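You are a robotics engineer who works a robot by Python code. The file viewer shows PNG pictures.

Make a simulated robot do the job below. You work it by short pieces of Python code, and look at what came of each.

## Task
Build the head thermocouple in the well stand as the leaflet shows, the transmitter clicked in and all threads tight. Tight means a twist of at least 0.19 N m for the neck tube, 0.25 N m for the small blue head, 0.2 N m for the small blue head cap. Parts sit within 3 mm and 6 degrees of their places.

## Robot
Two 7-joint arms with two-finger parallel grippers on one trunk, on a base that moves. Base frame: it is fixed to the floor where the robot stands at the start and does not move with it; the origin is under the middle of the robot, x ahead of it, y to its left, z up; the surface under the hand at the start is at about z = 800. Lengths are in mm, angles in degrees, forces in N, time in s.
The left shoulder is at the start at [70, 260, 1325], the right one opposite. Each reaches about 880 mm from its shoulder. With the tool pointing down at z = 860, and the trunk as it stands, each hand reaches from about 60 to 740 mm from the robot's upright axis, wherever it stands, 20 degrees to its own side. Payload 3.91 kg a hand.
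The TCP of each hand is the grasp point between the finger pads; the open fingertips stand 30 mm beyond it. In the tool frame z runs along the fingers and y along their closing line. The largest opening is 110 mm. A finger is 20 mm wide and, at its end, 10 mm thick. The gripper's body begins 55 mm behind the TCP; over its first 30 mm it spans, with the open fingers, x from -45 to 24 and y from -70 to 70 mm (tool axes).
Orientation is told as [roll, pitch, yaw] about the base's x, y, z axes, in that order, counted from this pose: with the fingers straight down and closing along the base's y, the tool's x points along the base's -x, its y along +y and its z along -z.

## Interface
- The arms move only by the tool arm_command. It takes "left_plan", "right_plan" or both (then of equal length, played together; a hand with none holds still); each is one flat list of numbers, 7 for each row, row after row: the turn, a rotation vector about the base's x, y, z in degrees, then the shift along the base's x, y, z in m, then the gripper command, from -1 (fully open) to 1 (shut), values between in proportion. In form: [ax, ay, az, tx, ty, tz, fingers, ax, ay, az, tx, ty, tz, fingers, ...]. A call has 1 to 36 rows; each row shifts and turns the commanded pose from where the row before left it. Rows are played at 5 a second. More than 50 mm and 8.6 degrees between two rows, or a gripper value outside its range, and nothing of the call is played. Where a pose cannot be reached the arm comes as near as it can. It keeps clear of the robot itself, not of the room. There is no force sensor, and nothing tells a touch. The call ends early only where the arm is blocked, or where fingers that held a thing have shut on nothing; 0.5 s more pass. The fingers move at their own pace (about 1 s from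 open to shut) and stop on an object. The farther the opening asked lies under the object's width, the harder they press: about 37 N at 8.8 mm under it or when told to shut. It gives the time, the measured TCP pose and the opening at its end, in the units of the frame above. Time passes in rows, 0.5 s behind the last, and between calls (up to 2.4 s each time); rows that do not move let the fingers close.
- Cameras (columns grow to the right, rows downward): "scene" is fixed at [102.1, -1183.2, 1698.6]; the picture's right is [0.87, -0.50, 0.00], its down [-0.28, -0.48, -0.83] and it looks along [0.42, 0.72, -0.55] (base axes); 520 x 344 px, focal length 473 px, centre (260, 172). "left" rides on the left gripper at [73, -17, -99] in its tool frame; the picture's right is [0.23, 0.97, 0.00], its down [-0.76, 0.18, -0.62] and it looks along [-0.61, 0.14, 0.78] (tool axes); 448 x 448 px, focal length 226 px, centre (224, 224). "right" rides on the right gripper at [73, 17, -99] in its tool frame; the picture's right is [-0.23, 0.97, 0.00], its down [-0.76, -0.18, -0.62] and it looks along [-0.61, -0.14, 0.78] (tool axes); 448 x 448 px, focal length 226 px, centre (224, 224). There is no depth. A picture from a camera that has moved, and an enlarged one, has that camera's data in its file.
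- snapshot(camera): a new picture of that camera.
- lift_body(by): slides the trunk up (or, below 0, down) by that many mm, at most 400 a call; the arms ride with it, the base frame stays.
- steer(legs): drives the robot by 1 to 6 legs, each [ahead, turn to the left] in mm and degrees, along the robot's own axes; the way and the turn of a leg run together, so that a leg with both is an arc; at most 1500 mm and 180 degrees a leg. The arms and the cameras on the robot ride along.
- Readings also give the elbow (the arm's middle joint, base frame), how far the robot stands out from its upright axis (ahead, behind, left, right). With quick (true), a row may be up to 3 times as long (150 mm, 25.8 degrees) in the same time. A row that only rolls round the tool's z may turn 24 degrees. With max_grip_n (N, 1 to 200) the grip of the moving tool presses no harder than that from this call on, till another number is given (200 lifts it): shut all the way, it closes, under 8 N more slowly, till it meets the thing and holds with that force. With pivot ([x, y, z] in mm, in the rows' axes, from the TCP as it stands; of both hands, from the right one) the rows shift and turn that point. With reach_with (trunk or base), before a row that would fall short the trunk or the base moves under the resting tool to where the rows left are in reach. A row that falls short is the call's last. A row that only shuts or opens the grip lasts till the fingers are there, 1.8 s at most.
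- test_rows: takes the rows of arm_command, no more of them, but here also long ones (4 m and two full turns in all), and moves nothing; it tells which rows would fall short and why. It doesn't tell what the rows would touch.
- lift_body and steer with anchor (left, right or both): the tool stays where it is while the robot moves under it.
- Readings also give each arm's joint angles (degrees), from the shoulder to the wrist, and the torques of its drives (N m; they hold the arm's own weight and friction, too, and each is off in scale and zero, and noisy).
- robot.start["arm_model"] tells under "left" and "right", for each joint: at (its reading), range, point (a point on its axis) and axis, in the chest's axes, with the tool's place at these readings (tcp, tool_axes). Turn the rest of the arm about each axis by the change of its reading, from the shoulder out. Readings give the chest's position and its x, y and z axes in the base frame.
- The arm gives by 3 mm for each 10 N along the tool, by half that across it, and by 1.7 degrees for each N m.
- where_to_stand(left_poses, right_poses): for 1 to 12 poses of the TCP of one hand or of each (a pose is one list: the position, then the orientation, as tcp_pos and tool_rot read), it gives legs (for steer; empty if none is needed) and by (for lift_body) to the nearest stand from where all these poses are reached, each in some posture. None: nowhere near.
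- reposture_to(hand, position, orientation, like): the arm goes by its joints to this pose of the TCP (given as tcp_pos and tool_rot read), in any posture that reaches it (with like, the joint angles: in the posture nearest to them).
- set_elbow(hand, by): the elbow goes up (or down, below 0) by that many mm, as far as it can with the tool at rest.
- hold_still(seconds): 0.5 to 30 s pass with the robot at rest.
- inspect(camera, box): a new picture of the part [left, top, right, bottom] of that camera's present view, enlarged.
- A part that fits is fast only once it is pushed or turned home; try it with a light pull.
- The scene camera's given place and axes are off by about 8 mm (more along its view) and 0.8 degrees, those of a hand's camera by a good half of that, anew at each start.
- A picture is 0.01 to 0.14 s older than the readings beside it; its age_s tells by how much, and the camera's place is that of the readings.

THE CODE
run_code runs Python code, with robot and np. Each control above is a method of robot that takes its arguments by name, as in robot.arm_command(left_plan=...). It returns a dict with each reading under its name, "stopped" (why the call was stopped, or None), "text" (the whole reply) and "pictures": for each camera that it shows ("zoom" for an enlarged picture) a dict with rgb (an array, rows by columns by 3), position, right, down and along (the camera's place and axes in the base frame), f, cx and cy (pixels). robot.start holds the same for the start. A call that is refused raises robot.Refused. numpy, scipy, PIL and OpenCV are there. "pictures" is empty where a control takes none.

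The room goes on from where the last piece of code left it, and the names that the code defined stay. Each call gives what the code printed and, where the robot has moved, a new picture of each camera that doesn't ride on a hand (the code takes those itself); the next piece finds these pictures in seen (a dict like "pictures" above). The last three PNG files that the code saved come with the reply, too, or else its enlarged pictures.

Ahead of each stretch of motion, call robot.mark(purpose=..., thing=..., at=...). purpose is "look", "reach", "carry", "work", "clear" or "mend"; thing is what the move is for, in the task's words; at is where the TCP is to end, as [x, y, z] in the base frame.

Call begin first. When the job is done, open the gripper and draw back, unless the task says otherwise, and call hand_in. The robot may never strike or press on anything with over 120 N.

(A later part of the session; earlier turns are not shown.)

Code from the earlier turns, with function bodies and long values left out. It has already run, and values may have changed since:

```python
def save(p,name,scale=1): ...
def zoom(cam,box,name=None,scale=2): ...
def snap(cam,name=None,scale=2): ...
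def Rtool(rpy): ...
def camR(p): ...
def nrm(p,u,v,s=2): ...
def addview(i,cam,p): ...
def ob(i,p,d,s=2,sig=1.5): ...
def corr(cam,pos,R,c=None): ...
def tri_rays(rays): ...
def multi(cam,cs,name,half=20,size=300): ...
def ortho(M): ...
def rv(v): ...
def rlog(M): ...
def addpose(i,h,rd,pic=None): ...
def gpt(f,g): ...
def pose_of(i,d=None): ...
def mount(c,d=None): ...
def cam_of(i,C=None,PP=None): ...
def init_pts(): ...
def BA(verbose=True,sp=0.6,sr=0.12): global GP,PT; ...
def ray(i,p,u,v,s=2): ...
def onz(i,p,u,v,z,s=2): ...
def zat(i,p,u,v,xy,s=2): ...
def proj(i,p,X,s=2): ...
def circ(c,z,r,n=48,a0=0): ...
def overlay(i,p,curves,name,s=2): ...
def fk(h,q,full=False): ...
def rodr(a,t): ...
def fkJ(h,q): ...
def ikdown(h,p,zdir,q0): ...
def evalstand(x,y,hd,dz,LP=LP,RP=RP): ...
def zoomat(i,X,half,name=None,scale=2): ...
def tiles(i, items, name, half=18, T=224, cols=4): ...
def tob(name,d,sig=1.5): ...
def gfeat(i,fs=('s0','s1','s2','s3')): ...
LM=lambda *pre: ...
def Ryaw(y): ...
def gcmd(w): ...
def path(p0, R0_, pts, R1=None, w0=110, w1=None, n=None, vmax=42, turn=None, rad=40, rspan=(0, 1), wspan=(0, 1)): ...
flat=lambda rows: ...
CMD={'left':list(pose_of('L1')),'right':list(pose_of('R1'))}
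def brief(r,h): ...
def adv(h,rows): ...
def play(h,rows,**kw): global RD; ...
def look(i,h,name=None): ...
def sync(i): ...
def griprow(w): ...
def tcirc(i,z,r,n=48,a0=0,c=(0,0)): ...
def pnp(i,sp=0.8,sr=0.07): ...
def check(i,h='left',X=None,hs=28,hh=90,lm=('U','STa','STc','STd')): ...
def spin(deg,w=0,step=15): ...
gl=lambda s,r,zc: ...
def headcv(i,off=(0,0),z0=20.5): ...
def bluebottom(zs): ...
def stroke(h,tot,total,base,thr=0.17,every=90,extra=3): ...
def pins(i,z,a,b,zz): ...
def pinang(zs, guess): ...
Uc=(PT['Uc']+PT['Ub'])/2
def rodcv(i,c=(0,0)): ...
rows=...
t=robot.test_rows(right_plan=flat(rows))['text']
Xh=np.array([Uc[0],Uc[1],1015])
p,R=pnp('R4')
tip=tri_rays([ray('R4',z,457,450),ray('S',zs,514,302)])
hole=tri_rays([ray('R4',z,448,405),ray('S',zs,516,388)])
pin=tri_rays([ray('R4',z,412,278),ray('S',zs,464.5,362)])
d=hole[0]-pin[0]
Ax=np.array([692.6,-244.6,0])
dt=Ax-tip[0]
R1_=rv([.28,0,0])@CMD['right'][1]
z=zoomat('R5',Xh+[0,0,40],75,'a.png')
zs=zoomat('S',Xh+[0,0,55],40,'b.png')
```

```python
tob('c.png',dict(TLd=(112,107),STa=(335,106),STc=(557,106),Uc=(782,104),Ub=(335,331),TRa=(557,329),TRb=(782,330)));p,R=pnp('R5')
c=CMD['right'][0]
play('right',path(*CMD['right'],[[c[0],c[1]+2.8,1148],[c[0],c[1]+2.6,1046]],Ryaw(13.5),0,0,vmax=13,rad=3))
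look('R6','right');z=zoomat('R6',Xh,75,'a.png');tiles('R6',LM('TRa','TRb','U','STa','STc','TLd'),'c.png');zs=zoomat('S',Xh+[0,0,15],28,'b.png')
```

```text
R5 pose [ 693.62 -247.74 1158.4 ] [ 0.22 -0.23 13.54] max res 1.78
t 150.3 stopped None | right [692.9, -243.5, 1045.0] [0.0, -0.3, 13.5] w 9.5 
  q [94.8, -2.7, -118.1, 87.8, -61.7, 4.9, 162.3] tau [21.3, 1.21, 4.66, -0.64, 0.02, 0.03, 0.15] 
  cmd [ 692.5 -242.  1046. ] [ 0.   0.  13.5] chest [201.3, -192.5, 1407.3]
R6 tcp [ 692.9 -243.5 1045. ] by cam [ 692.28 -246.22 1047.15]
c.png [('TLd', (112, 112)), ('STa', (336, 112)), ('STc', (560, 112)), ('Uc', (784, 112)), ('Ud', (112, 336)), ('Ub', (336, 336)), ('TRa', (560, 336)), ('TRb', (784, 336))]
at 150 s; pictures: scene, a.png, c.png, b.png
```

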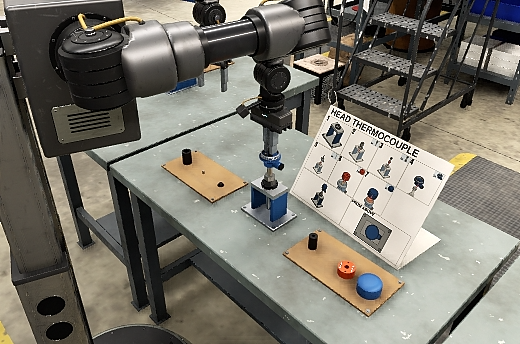

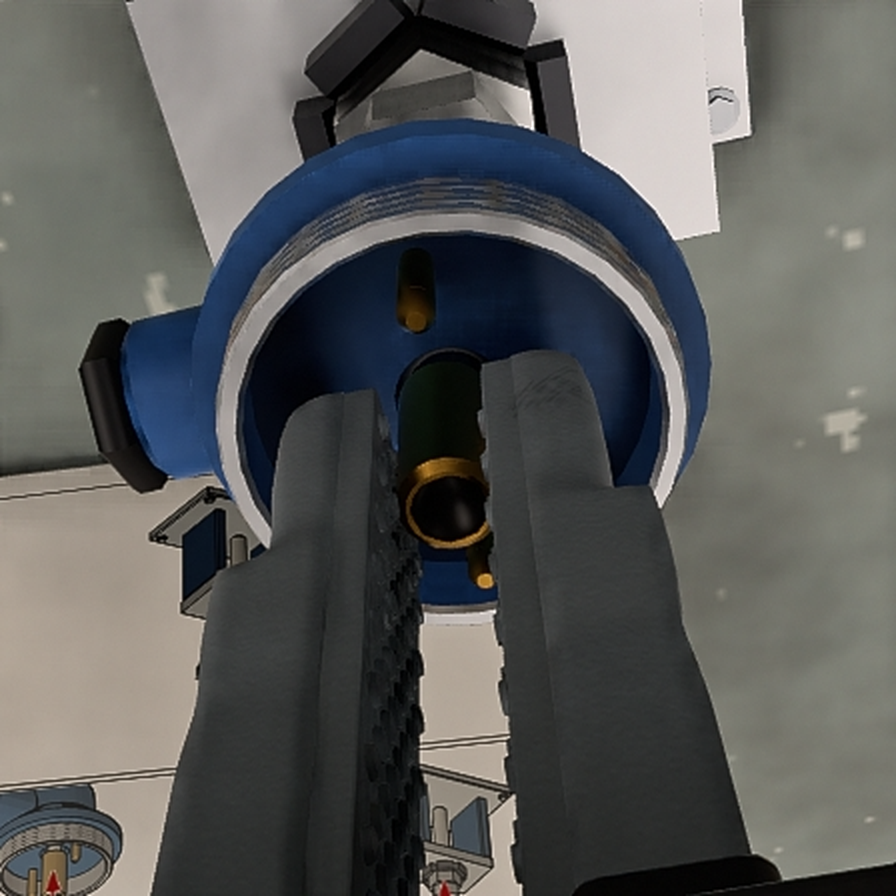

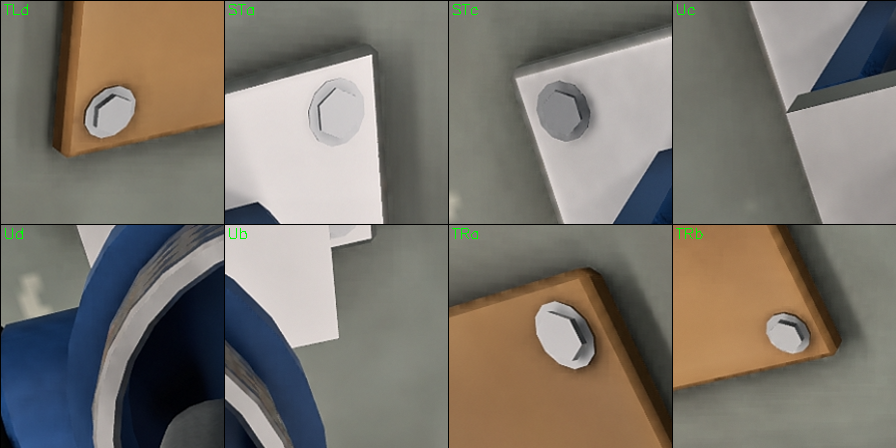

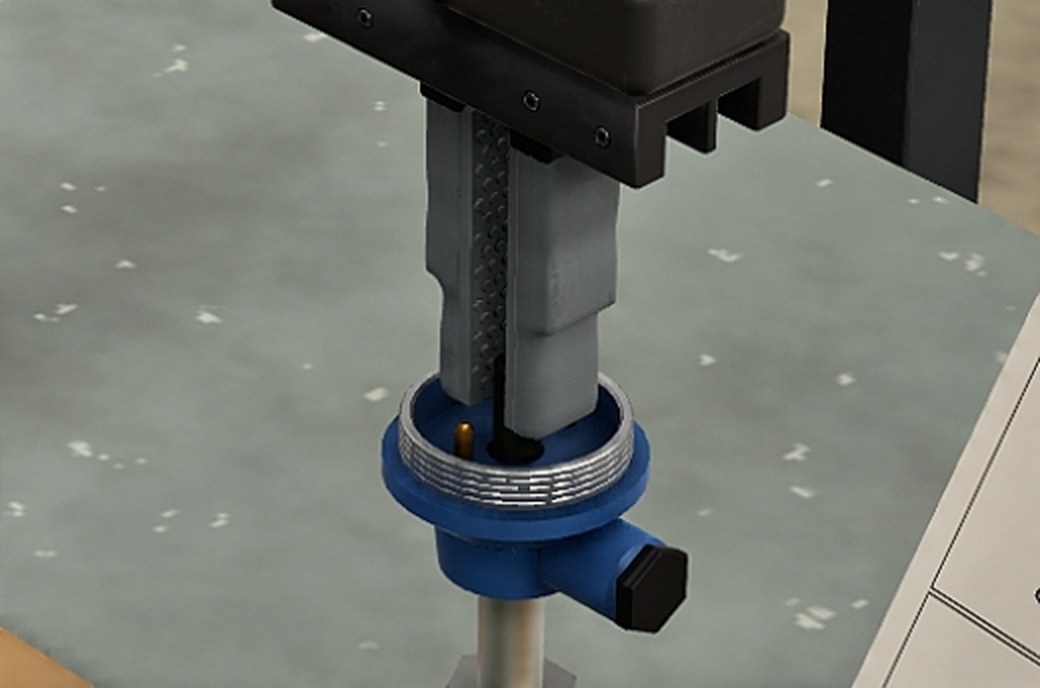

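```python
tob('c.png',dict(TLd=(113,114),STa=(339,113),STc=(561,113),Uc=(786,113),Ub=(339,339),TRa=(561,337),TRb=(785,336)))
ob('S',zs,{'g:s0@R6':(603,136),'g:s1@R6':(532,100),'g:s2@R6':(364,17)});p,R=pnp('R6')
play('right',[[0,0,0,0,-.0007,-.0025,1],[0,0,0,0,-.0005,-.0025,1]])
zs=zoomat('S',Xh+[0,0,15],28,'b.png')
```

```text
R6 pose [ 692.39 -245.12 1045.95] [-0.02 -0.32 13.53] max res 2.02
t 151.0 stopped None | right [691.8, -246.1, 1046.7] [0.0, -0.5, 13.4] w 9.5 
  q [94.6, -2.5, -118.2, 87.7, -61.6, 4.8, 162.0] tau [16.8, 0.34, 1.44, -0.06, -0.08, -0.15, 0.18] 
  cmd [ 692.5 -243.2 1041. ] [ 0.   0.  13.5] chest [200.4, -192.2, 1406.5]
at 151 s; pictures: scene, b.png
```

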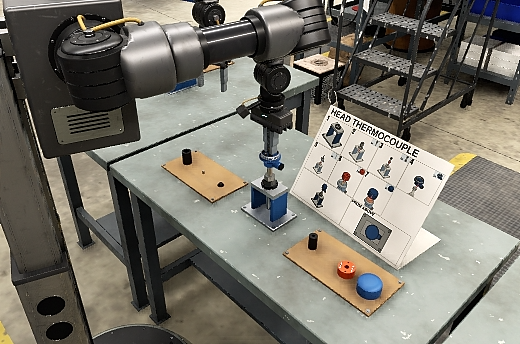

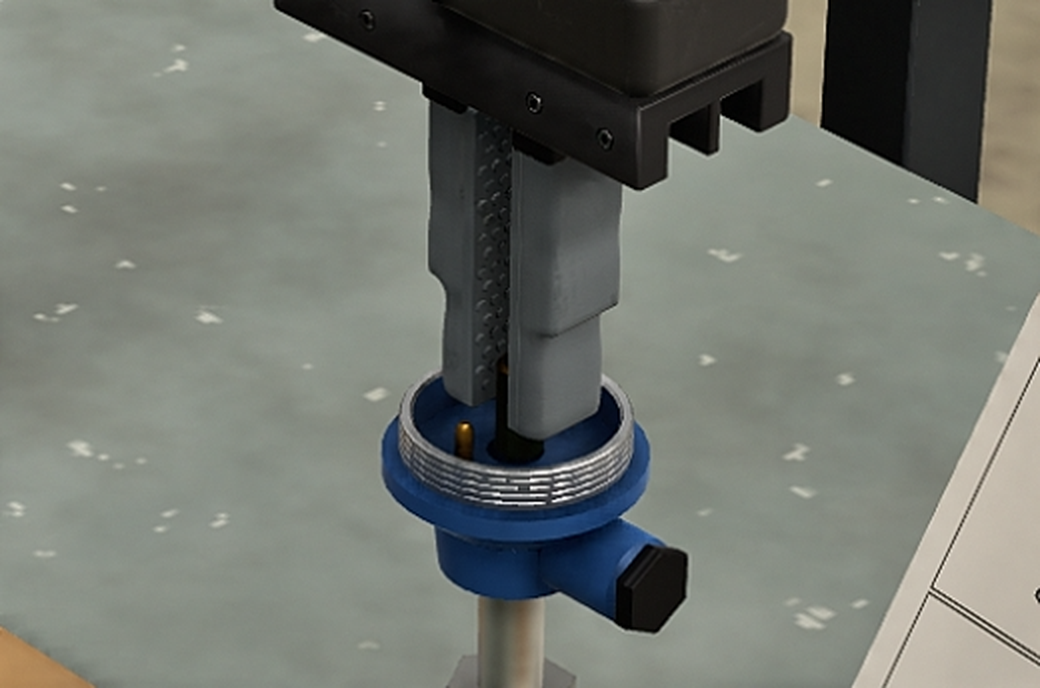

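```python
Xc=(PT['Xh1']+PT['Xh2']+PT['Xc'])/3;d=PT['Xh1']-PT['Xh2'];aX=np.degrees(np.arctan2(d[1],d[0]));print(Xc,aX)
robot.mark(purpose='clear',thing='measuring insert',at=[692,-245,1085])
play('right',np.vstack([[[0,0,0,0,.0006,.0046,1]],griprow(19)]))
p=CMD['right'][0];CMD['right'][0]=p+[0,-1.2,0];p=CMD['right'][0]
rows=path(*CMD['right'],[[p[0],p[1],1115],[Xc[0]-10,Xc[1]+70,1040],[Xc[0],Xc[1],950],[Xc[0],Xc[1],882]],Ryaw(aX+90),19,66,rad=35,rspan=(.07,.95),wspan=(.07,.5))
t=robot.test_rows(right_plan=flat(rows))['text'];print(t,len(rows))
assert 'every row' in t
robot.mark(purpose='reach',thing='transmitter',at=[735,-553,850])
play('right',rows)
look('R7','right');z=zoomat('R7',Xc,75,'a.png');tiles('R7',LM('TR','X','Ih'),'c.png');ZI=zoomat('S',Xh,20,'b.png')
```

```text
[ 734.81 -553.17  828.64] 37.81027415400098
t 152.2 stopped None | right [692.1, -246.7, 1044.3] [0.0, -0.4, 13.4] w 18.5 
  q [94.5, -2.5, -118.1, 87.9, -61.7, 4.6, 162.1] tau [23.83, -0.29, 5.42, -1.24, 0.01, -0.07, 0.1] 
  cmd [ 692.5 -242.6 1045.6] [ 0.   0.  13.5] chest [201.9, -191.5, 1405.6]
every row is in reach 18
t 156.2 stopped None | right [735.0, -553.8, 880.4] [-0.1, -0.1, 127.9] w 65.9 
  q [75.9, 25.6, -124.2, 64.5, -47.8, 4.0, 1.7] tau [24.15, 0.93, 4.21, -1.05, 0.31, -0.19, 0.09] 
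  cmd [ 734.81 -553.17  882.  ] [  0.     0.   127.81] chest [201.8, -194.0, 1407.7]
R7 tcp [ 735.  -553.8  880.4] by cam [ 734.17 -554.27  879.93]
c.png [('TRb', (112, 112)), ('Xc', (336, 112)), ('Xh1', (560, 112)), ('Xh2', (784, 112))]
at 156 s; pictures: scene, a.png, c.png, b.png
```

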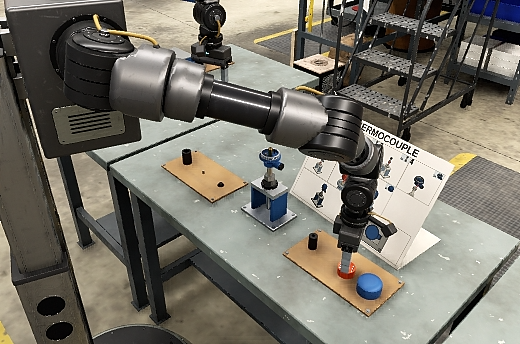

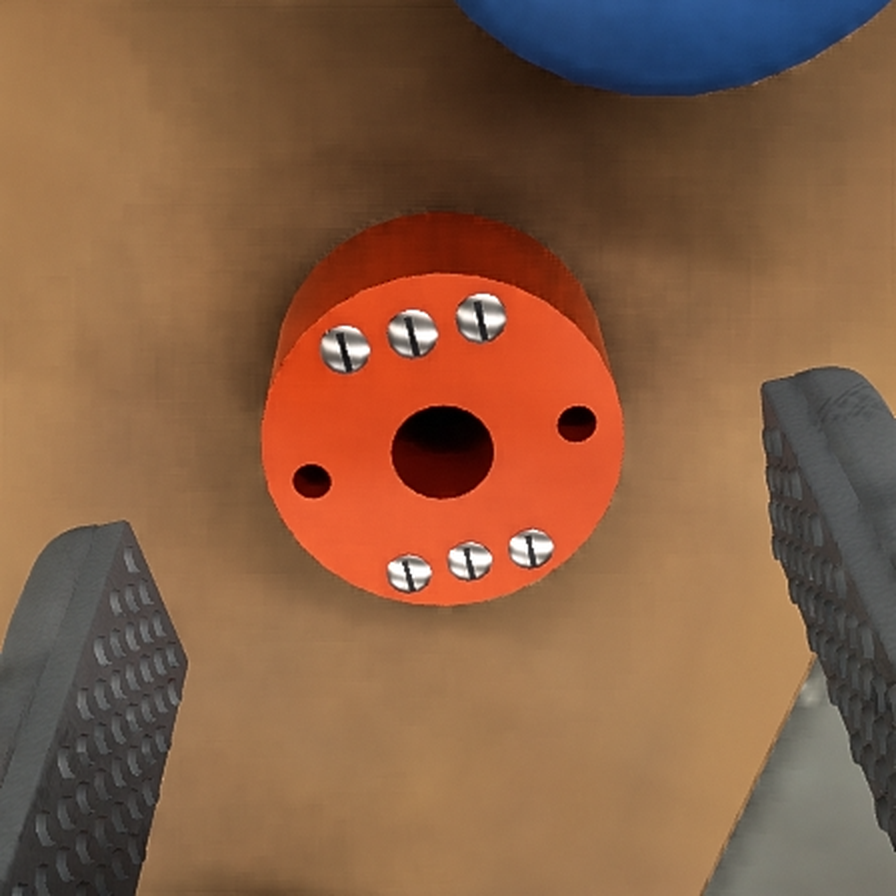

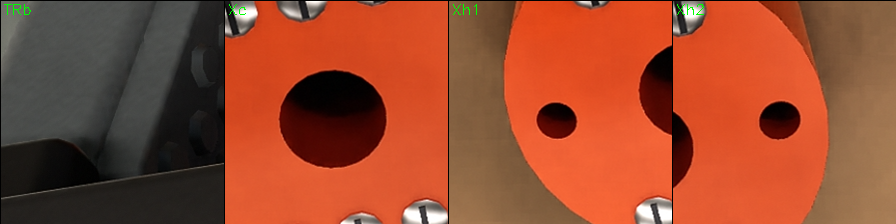

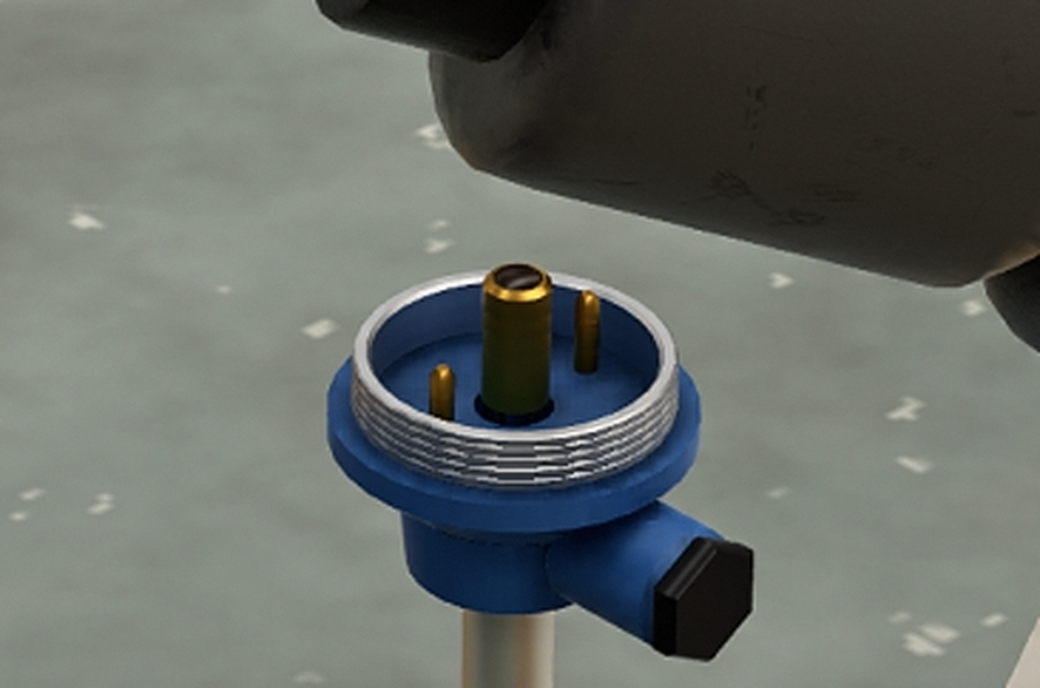

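```python
tob('c.png',dict(Xc=(333,120),Xh1=(557,121),Xh2=(780,121)));p,R=pnp('R7')
print('insert top',zat('S',ZI,518,277,Uc), 'pins',pinang(ZI,14))
CMD['right'][0]=p.copy()
rows=np.vstack([path(*CMD['right'],[[Xc[0],Xc[1],850.0]],None,66,58,vmax=12),griprow(0)])
play('right',rows,max_grip_n=200)
look('R8','right');z=zoomat('R8',Xc,60,'a.png');tiles('R8',LM('TR','X','Ih'),'c.png');zs=zoomat('S',Xc,28,'b.png')
```

```text
R7 pose [ 734.61 -554.98  879.78] [ -0.04  -0.14 127.88] max res 1.48
insert top [ 692.74 -244.68 1026.77] pins 13.3
t 158.6 stopped None | right [735.3, -553.5, 851.9] [-0.1, -0.2, 127.9] w 42.7 
  q [72.2, 23.1, -124.6, 57.8, -45.6, 5.7, -0.5] tau [23.85, 2.18, 2.7, -1.11, 0.13, -0.13, 0.04] 
  cmd [ 734.81 -553.17  850.  ] [  0.     0.   127.81] chest [201.9, -193.6, 1407.7]
R8 tcp [ 735.3 -553.5  851.9] by cam [ 735.44 -552.88  851.04]
c.png [('Xc', (112, 112)), ('Xh1', (336, 112)), ('Xh2', (560, 112))]
at 159 s; pictures: scene, a.png, c.png, b.png
```

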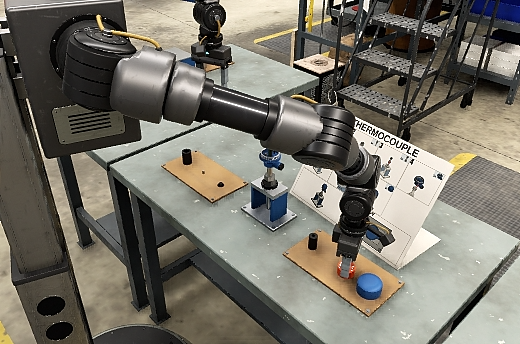

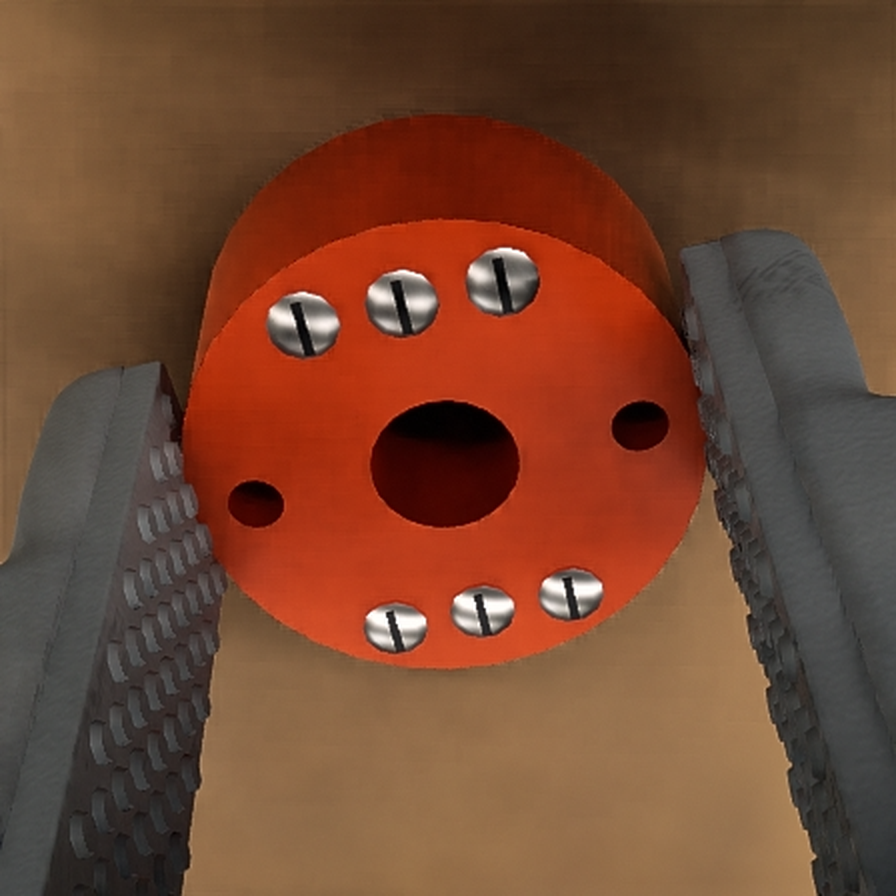

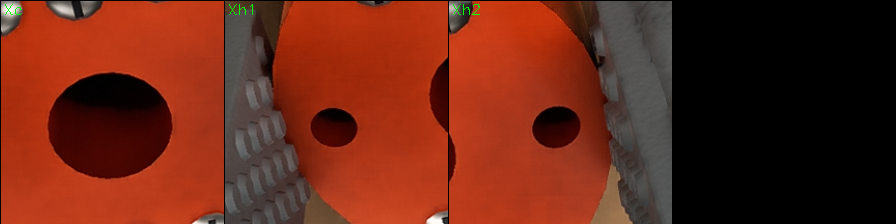

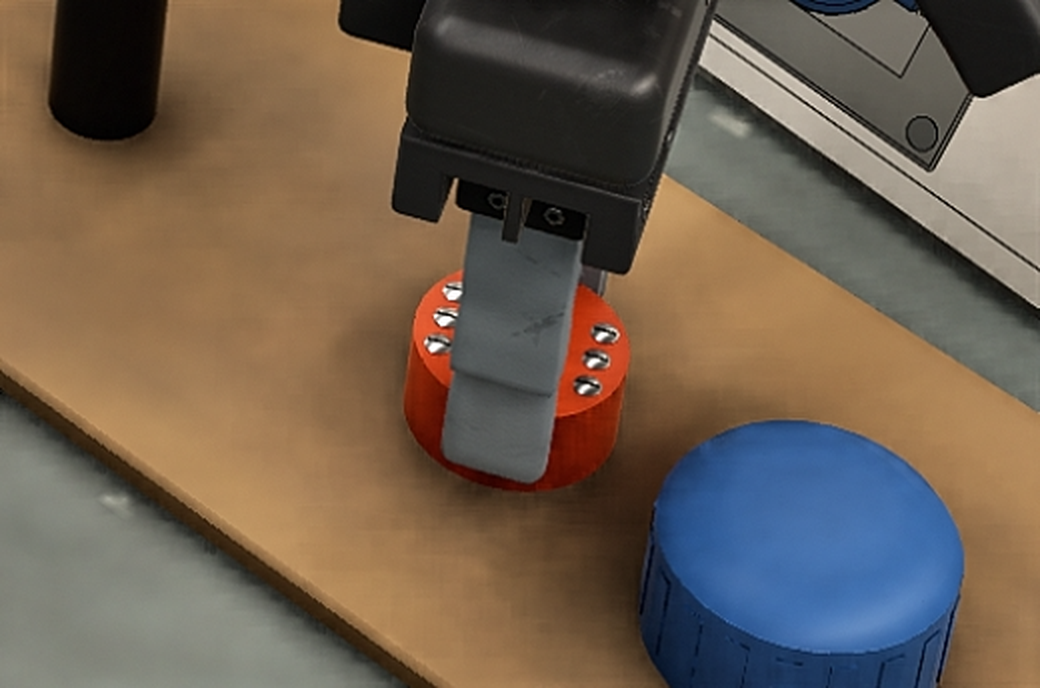

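```python
def ontool(h,pic,u,v,zt,s=2):
    a,B=mount(h);d=B@np.r_[nrm(pic,u,v,s),1];return a+d*(zt-a[2])/d[2]
def inhand(pic,a,b):
    zs_=np.linspace(15,28,261);k=np.argmin([abs(np.linalg.norm(ontool('right',pic,*a,t)-ontool('right',pic,*b,t))-33.03) for t in zs_])
    A=ontool('right',pic,*a,zs_[k]);B=ontool('right',pic,*b,zs_[k]);d=B-A;print('in hand',(A+B)/2,np.degrees(np.arctan2(d[1],d[0])));return A,B
A,B=inhand(z,(256,503.5),(640,426))
robot.mark(purpose='carry',thing='transmitter',at=[693,-245,1045])
p=CMD['right'][0];T=Ax-Ryaw(103.8)@[(A+B)[0]/2,0,0]
rows=path(*CMD['right'],[[p[0],p[1],960],[T[0]+12,T[1]-95,1100],[T[0],T[1],1104],[T[0],T[1],1077]],Ryaw(103.8),0,0,vmax=38,rad=45,rspan=(.1,.9))
play('right',rows)
look('R9','right');Xt=Xh+[0,0,20];z=zoomat('R9',Xt,70,'a.png');tiles('R9',LM('TR','U','ST','TLd','TLc'),'c.png');zs=zoomat('S',Xt,28,'b.png')
```

```text
in hand [-1.74 -0.14 22.55] 90.00979626894645
t 162.1 stopped None | right [692.8, -246.7, 1079.1] [0.0, -0.1, 103.9] w 42.7 
  q [95.4, -0.6, -111.2, 89.3, -68.7, 5.0, 71.0] tau [24.33, 0.39, 7.46, -1.0, 0.02, -0.13, 0.26] 
  cmd [ 693.02 -246.29 1077.  ] [  0.    0.  103.8] chest [202.7, -192.8, 1405.9]
R9 tcp [ 692.8 -246.7 1079.1] by cam [ 693.73 -245.84 1078.73]
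c.png [('TLc', (112, 112)), ('TLd', (336, 112)), ('STa', (560, 112)), ('STc', (784, 112)), ('STd', (112, 336)), ('Uc', (336, 336)), ('Ud', (560, 336)), ('Ub', (784, 336))]
at 162 s; pictures: scene, a.png, c.png, b.png
```

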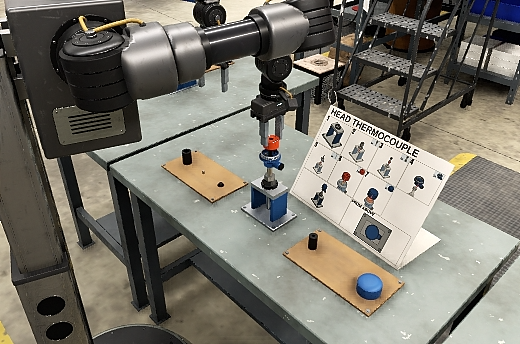

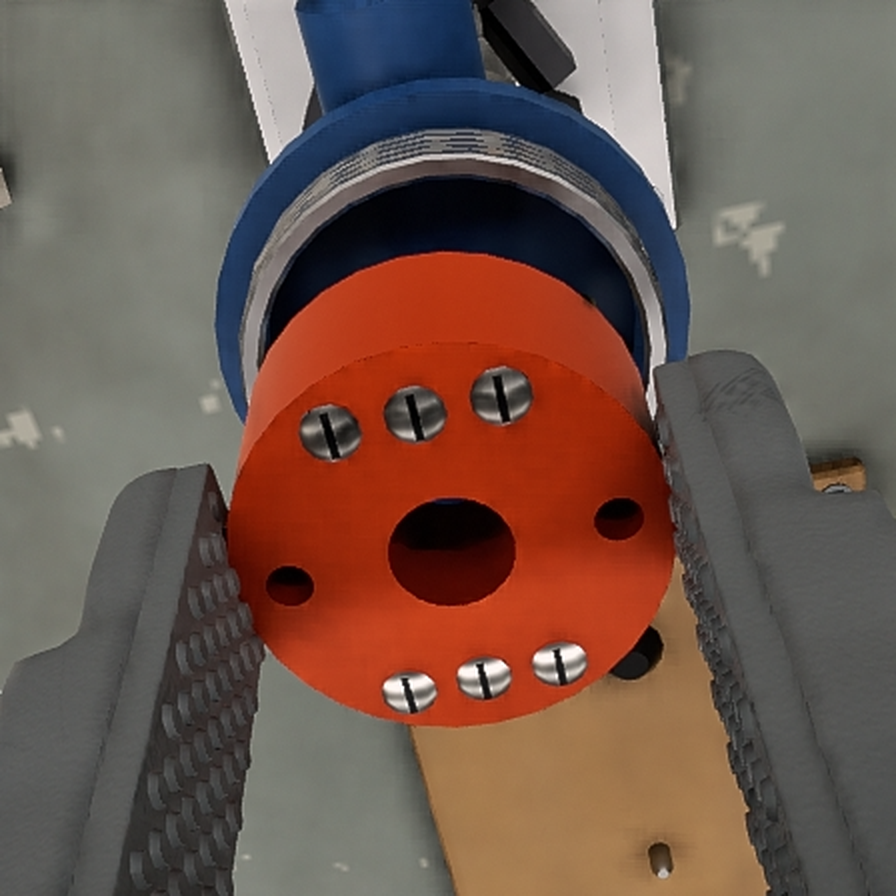

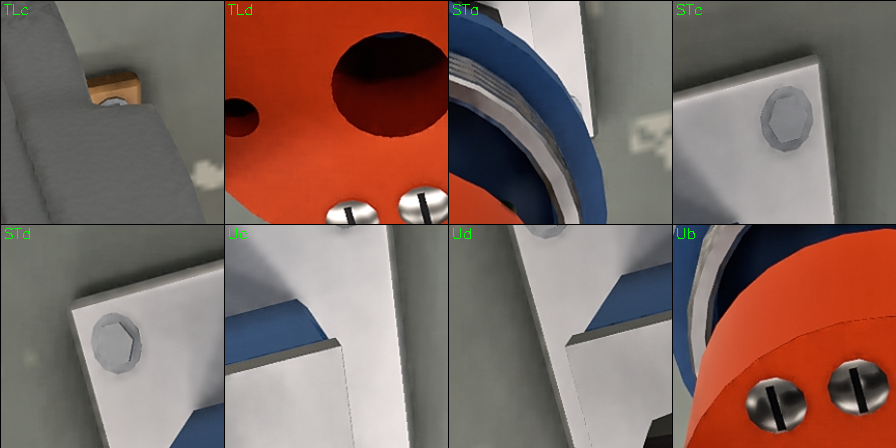

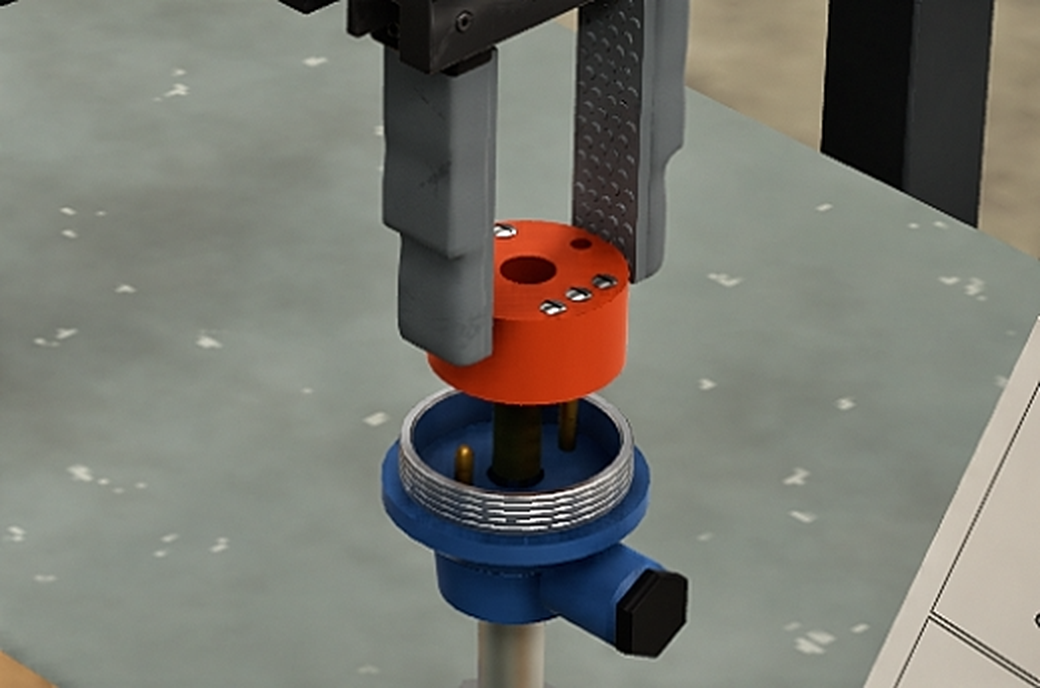

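```python
tob('c.png',dict(STc=(789,120),STd=(114,345),Uc=(342,347),Ud=(566,346)));p,R=pnp('R9')
A,B=inhand(z,(290,586),(619,519));M=(A+B)/2;c=p+R@M;d=R@(A-B);print('by hand cam',c,np.degrees(np.arctan2(d[1],d[0])))
print('tri',tri_rays([ray('R9',z,452,552.5),ray('S',zs,528,269.5)]),onz('S',zs,528,269.5,c[2]),'head',onz('S',ZI,518,277,1026.77))
cv=[circ(Ax,1002.2,30),circ(Ax,1013,25.6),circ(Ax,1013,23),tcirc('R9',M[2],22,c=M),tcirc('R9',M[2]+20.6,22,c=M)]
overlay('R9',z,cv,'a.png');overlay('S',zs,cv,'b.png')
```

```text
R9 pose [ 694.08 -247.52 1078.45] [ -0.06  -0.06 103.93] max res 2.09
in hand [-1.78 -0.14 22.5 ] 89.88913565532772
by hand cam [ 693.81 -245.73 1055.95] 14.038638564310647
tri (array([ 693.82, -245.56, 1055.47]), [np.float64(0.07127849134880054), np.float64(0.0712784913489043)]) [ 693.38 -246.37 1055.95] head [ 692.74 -244.67 1026.77]
at 162 s; pictures: a.png, b.png
```

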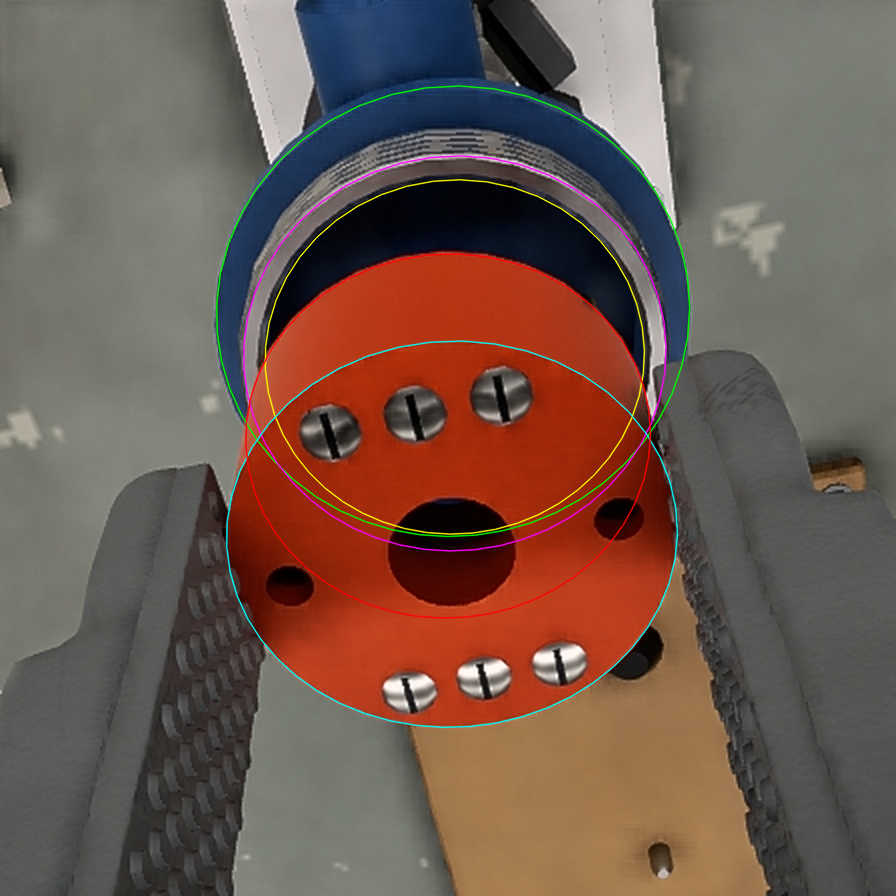

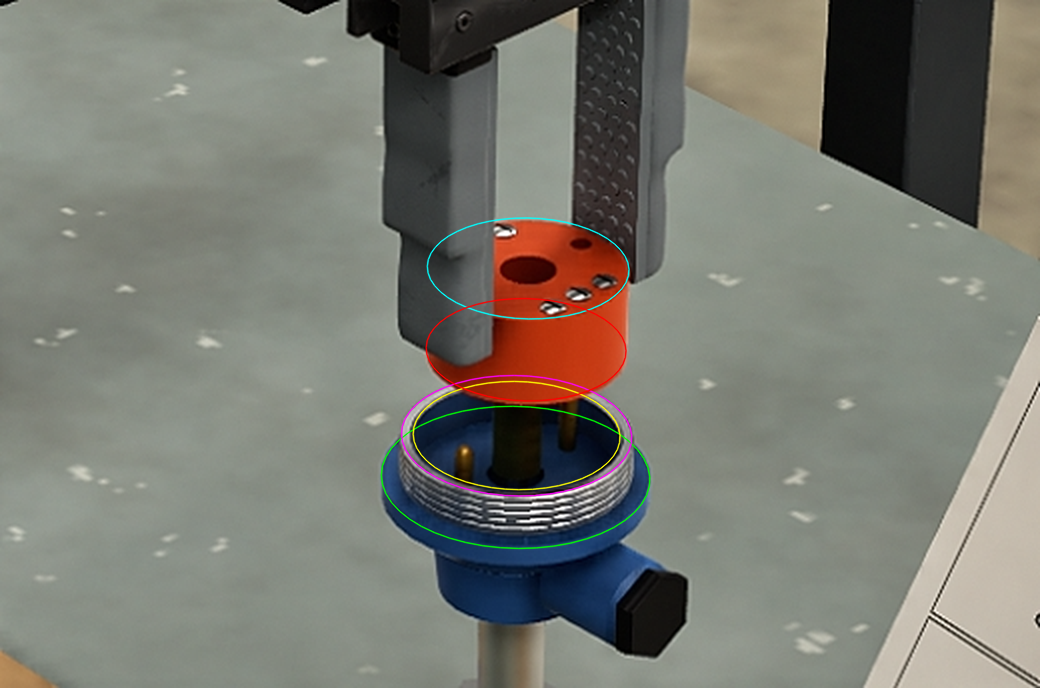

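```python
c=CMD['right'][0]
play('right',path(*CMD['right'],[c+[-1.0,.85,-3],c+[-1.0,.85,-15.5]],None,0,0,vmax=3,rad=1))
look('R10','right');z=zoomat('R10',Xt,70);tiles('R10',LM('Uc','Ud','STc','STd'),'c.png');zs=zoomat('S',Xt,28)
def xcv(i): return [circ(Ax,1002.2,30),circ(Ax,1012.8,25.6),tcirc(i,M[2],22,c=M),tcirc(i,M[2]+20.6,22,c=M)]
overlay('R10',z,xcv('R10'),'a.png');save(zs,'b.png',2)
```

```text
t 164.1 stopped None | right [694.1, -244.9, 1062.0] [0.0, -0.1, 103.9] w 42.7 
  q [93.7, -1.0, -112.1, 88.0, -67.8, 3.8, 70.3] tau [23.18, 0.72, 6.1, -0.93, 0.21, -0.25, 0.07] 
  cmd [ 692.02 -245.44 1061.5 ] [  0.    0.  103.8] chest [202.6, -192.6, 1405.9]
R10 tcp [ 694.1 -244.9 1062. ] by cam [ 694.41 -245.94 1063.11]
c.png [('STc', (112, 112)), ('STd', (336, 112)), ('Uc', (560, 112)), ('Ud', (784, 112))]
at 164 s; pictures: scene, c.png, a.png, b.png
```

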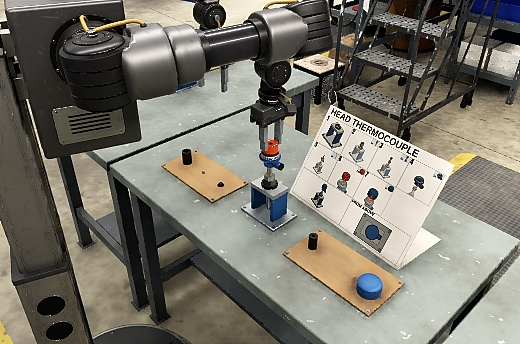

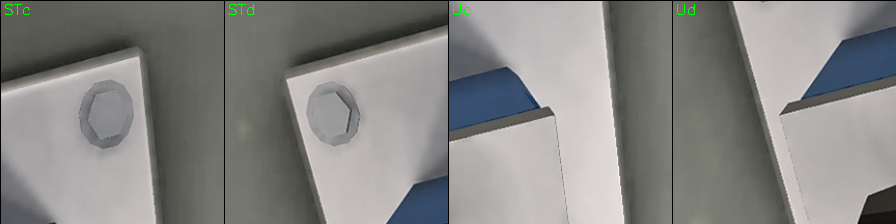

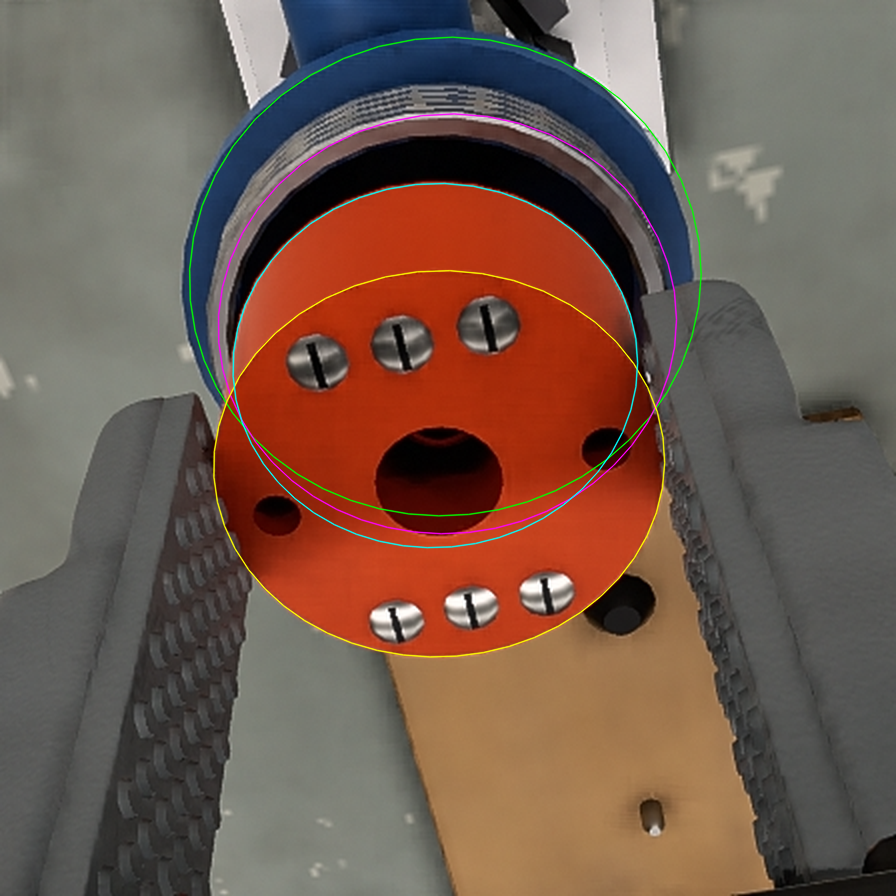

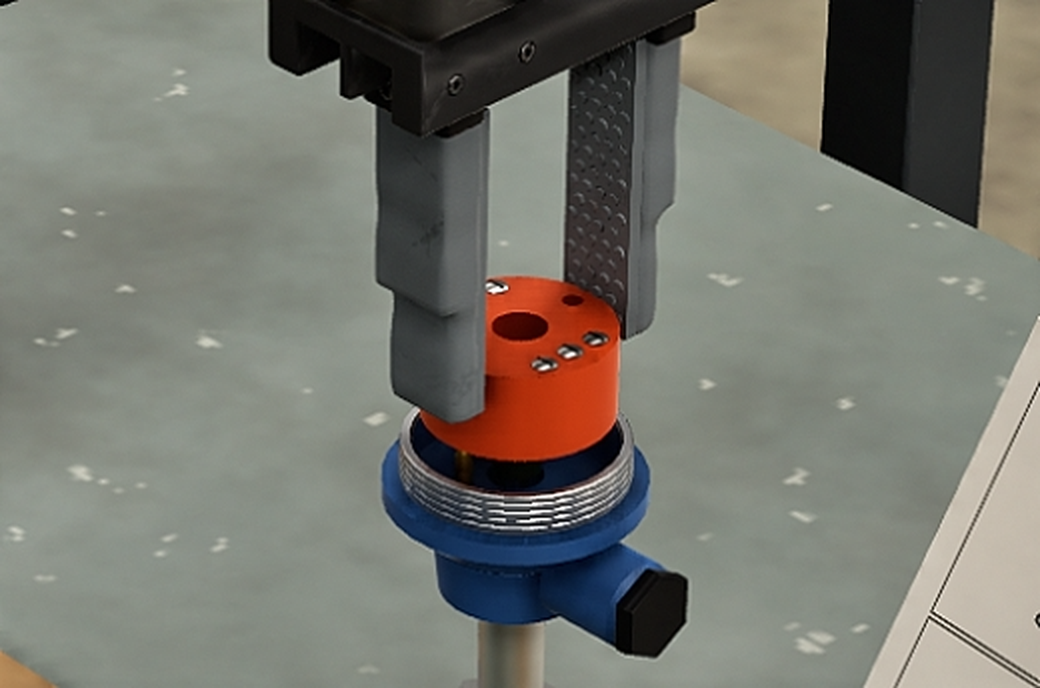

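```python
tob('c.png',dict(STc=(108,116),STd=(330,116),Uc=(555,115),Ud=(779,114)));p,R=pnp('R10');c=p+R@M;print(c,tri_rays([ray('R10',z,439,482),ray('S',zs,520,325)]))
e=np.clip((Ax-c)[:2],-.6,.6);print(e)
robot.mark(purpose='work',thing='transmitter',at=[693,-246,1045])
c=CMD['right'][0]
play('right',path(*CMD['right'],[c+[e[0],e[1],-1.5],c+[e[0],e[1],-18]],None,0,0,vmax=2.6,rad=.5))
def redtop(zs):
    im=np.asarray(zs['rgb']).astype(float);u,v=proj('S',zs,[Ax[0],Ax[1],1025],1)[0];u=int(u)
    col=(im[:,u-2:u+5,0]-im[:,u-2:u+5,1]).mean(1);rows=np.arange(int(v)-60,int(v)-5);c=col[rows];th=(c[:4].mean()+c.max())/2
    j=np.where(c>th)[0].min();vv=rows[j]+.5-(c[j]-th)/(c[j]-c[j-1]);o,_=cam_of('S');d=(o-Ax)[:2];d/=np.linalg.norm(d)
    return zat('S',zs,u+1.5,vv,Ax[:2]-22*d,1)[2]
print('top before',redtop(zs))
z,zs=check('R11','right',X=Xt,hh=70,lm=('Uc','Ud','STc','STd'));print('top',redtop(zs))
```

```text
R10 pose [ 693.53 -245.76 1062.41] [ -0.07  -0.09 103.9 ] max res 1.76
[ 693.26 -243.96 1039.91] (array([ 693.15, -244.39, 1040.84]), [np.float64(0.23862382269765728), np.float64(0.23862382269773605)])
[-0.6 -0.6]
t 166.2 stopped None | right [691.5, -245.7, 1046.4] [-0.3, 0.1, 103.9] w 42.7 
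  q [92.0, -1.3, -112.9, 87.2, -67.0, 2.2, 69.8] tau [20.14, -0.04, 4.73, -0.2, 0.4, 0.25, 0.2] 
  cmd [ 691.42 -246.04 1043.5 ] [  0.    0.  103.8] chest [202.5, -192.6, 1405.9]
top before 1040.7758044395737
R11 tcp [ 691.5 -245.7 1046.4] by cam [ 691.22 -246.28 1045.73]
c.png [('STc', (112, 112)), ('STd', (336, 112)), ('Uc', (560, 112)), ('Ud', (784, 112))]
top 1024.079506247376
at 166 s; pictures: scene, a.png, b.png, c.png
```

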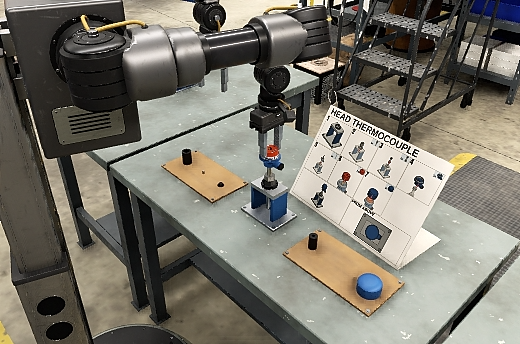

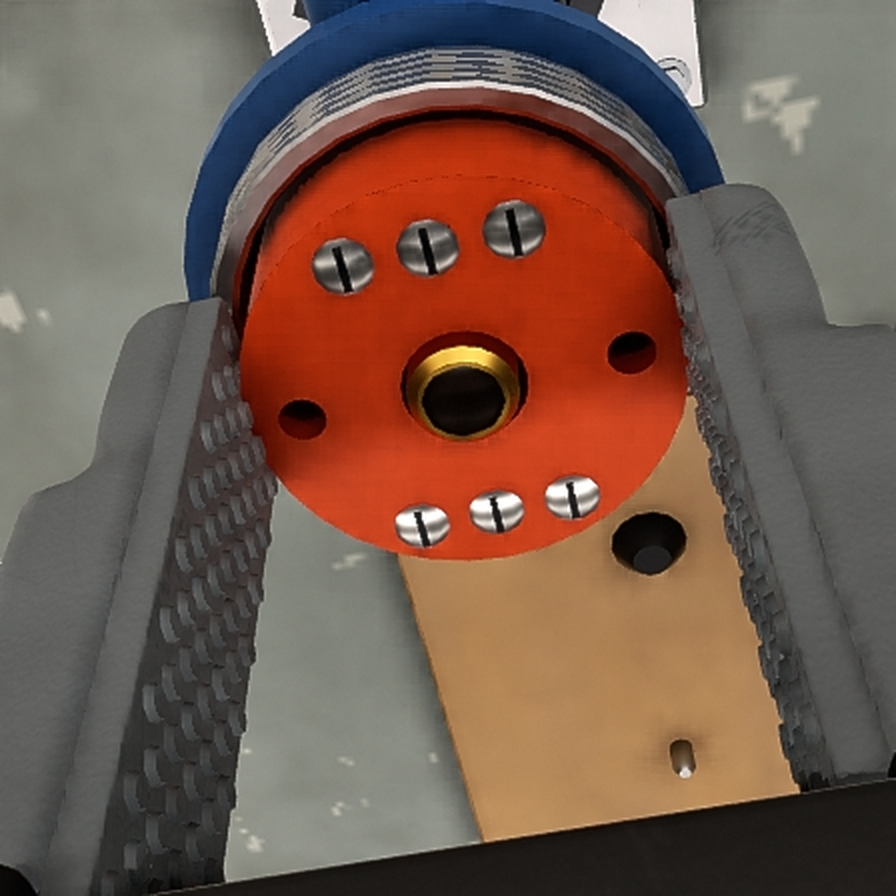

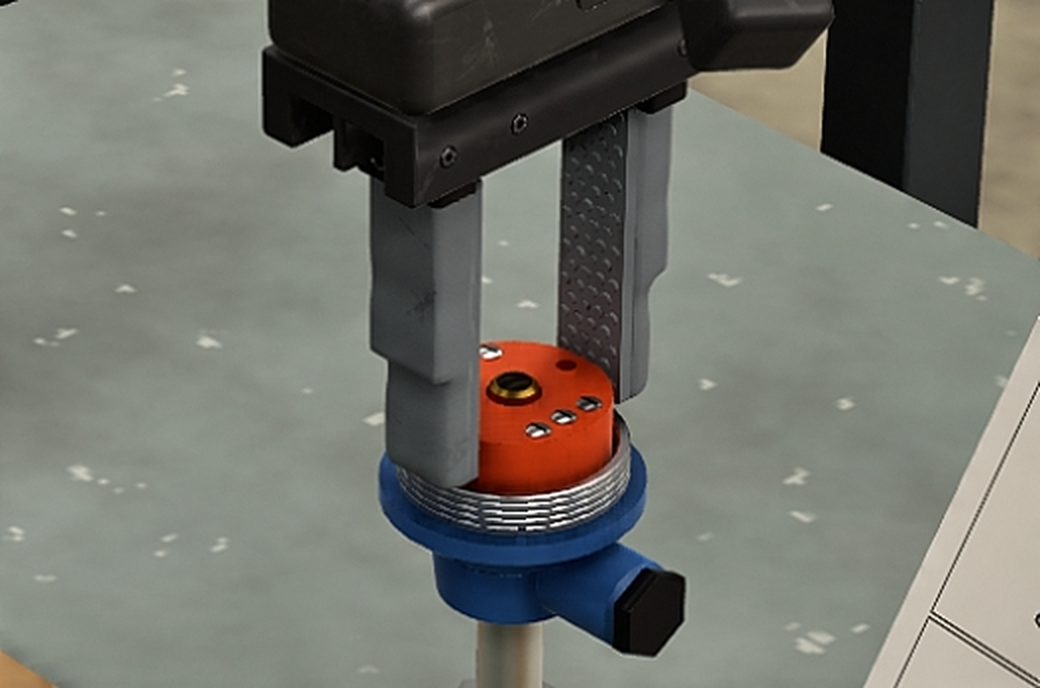

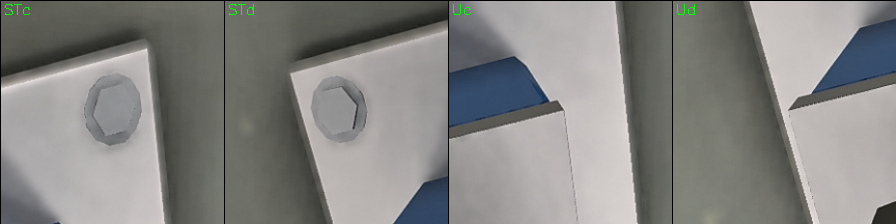

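```python
tob('c.png',dict(STc=(115,112),STd=(336,112),Uc=(564,110),Ud=(789,110)));p,R=pnp('R11');inhand(z,(303,419),(631.5,353))
Z11=zs
play('right',[[0,0,0,.0007,.0001,-.002,1],[0,0,0,0,0,-.002,1],[0,0,0,0,0,-.002,1]])
z,zs=check('R12','right',X=Xt,hh=70,lm=('Uc','Ud','STc','STd'));print('top',redtop(zs),'head',bluebottom(Z11),bluebottom(zs))
```

```text
R11 pose [ 691.88 -245.8  1046.11] [ -0.31   0.09 103.91] max res 1.65
in hand [-1.92 -0.17 22.75] 90.06504396708213
t 167.1 stopped None | right [692.1, -245.0, 1047.2] [-0.2, 0.1, 103.9] w 42.7 
  q [91.8, -1.5, -113.0, 86.3, -67.0, 2.6, 69.2] tau [15.18, -1.22, 2.45, 0.74, 0.91, 0.0, 0.27] 
  cmd [ 692.12 -245.94 1037.5 ] [  0.    0.  103.8] chest [199.9, -192.4, 1406.6]
R12 tcp [ 692.1 -245.  1047.2] by cam [ 692.64 -244.86 1047.24]
c.png [('STc', (112, 112)), ('STd', (336, 112)), ('Uc', (560, 112)), ('Ud', (784, 112))]
top 1023.915829094999 head 973.1459920673659 973.1683280354929
at 167 s; pictures: scene, a.png, b.png, c.png
```

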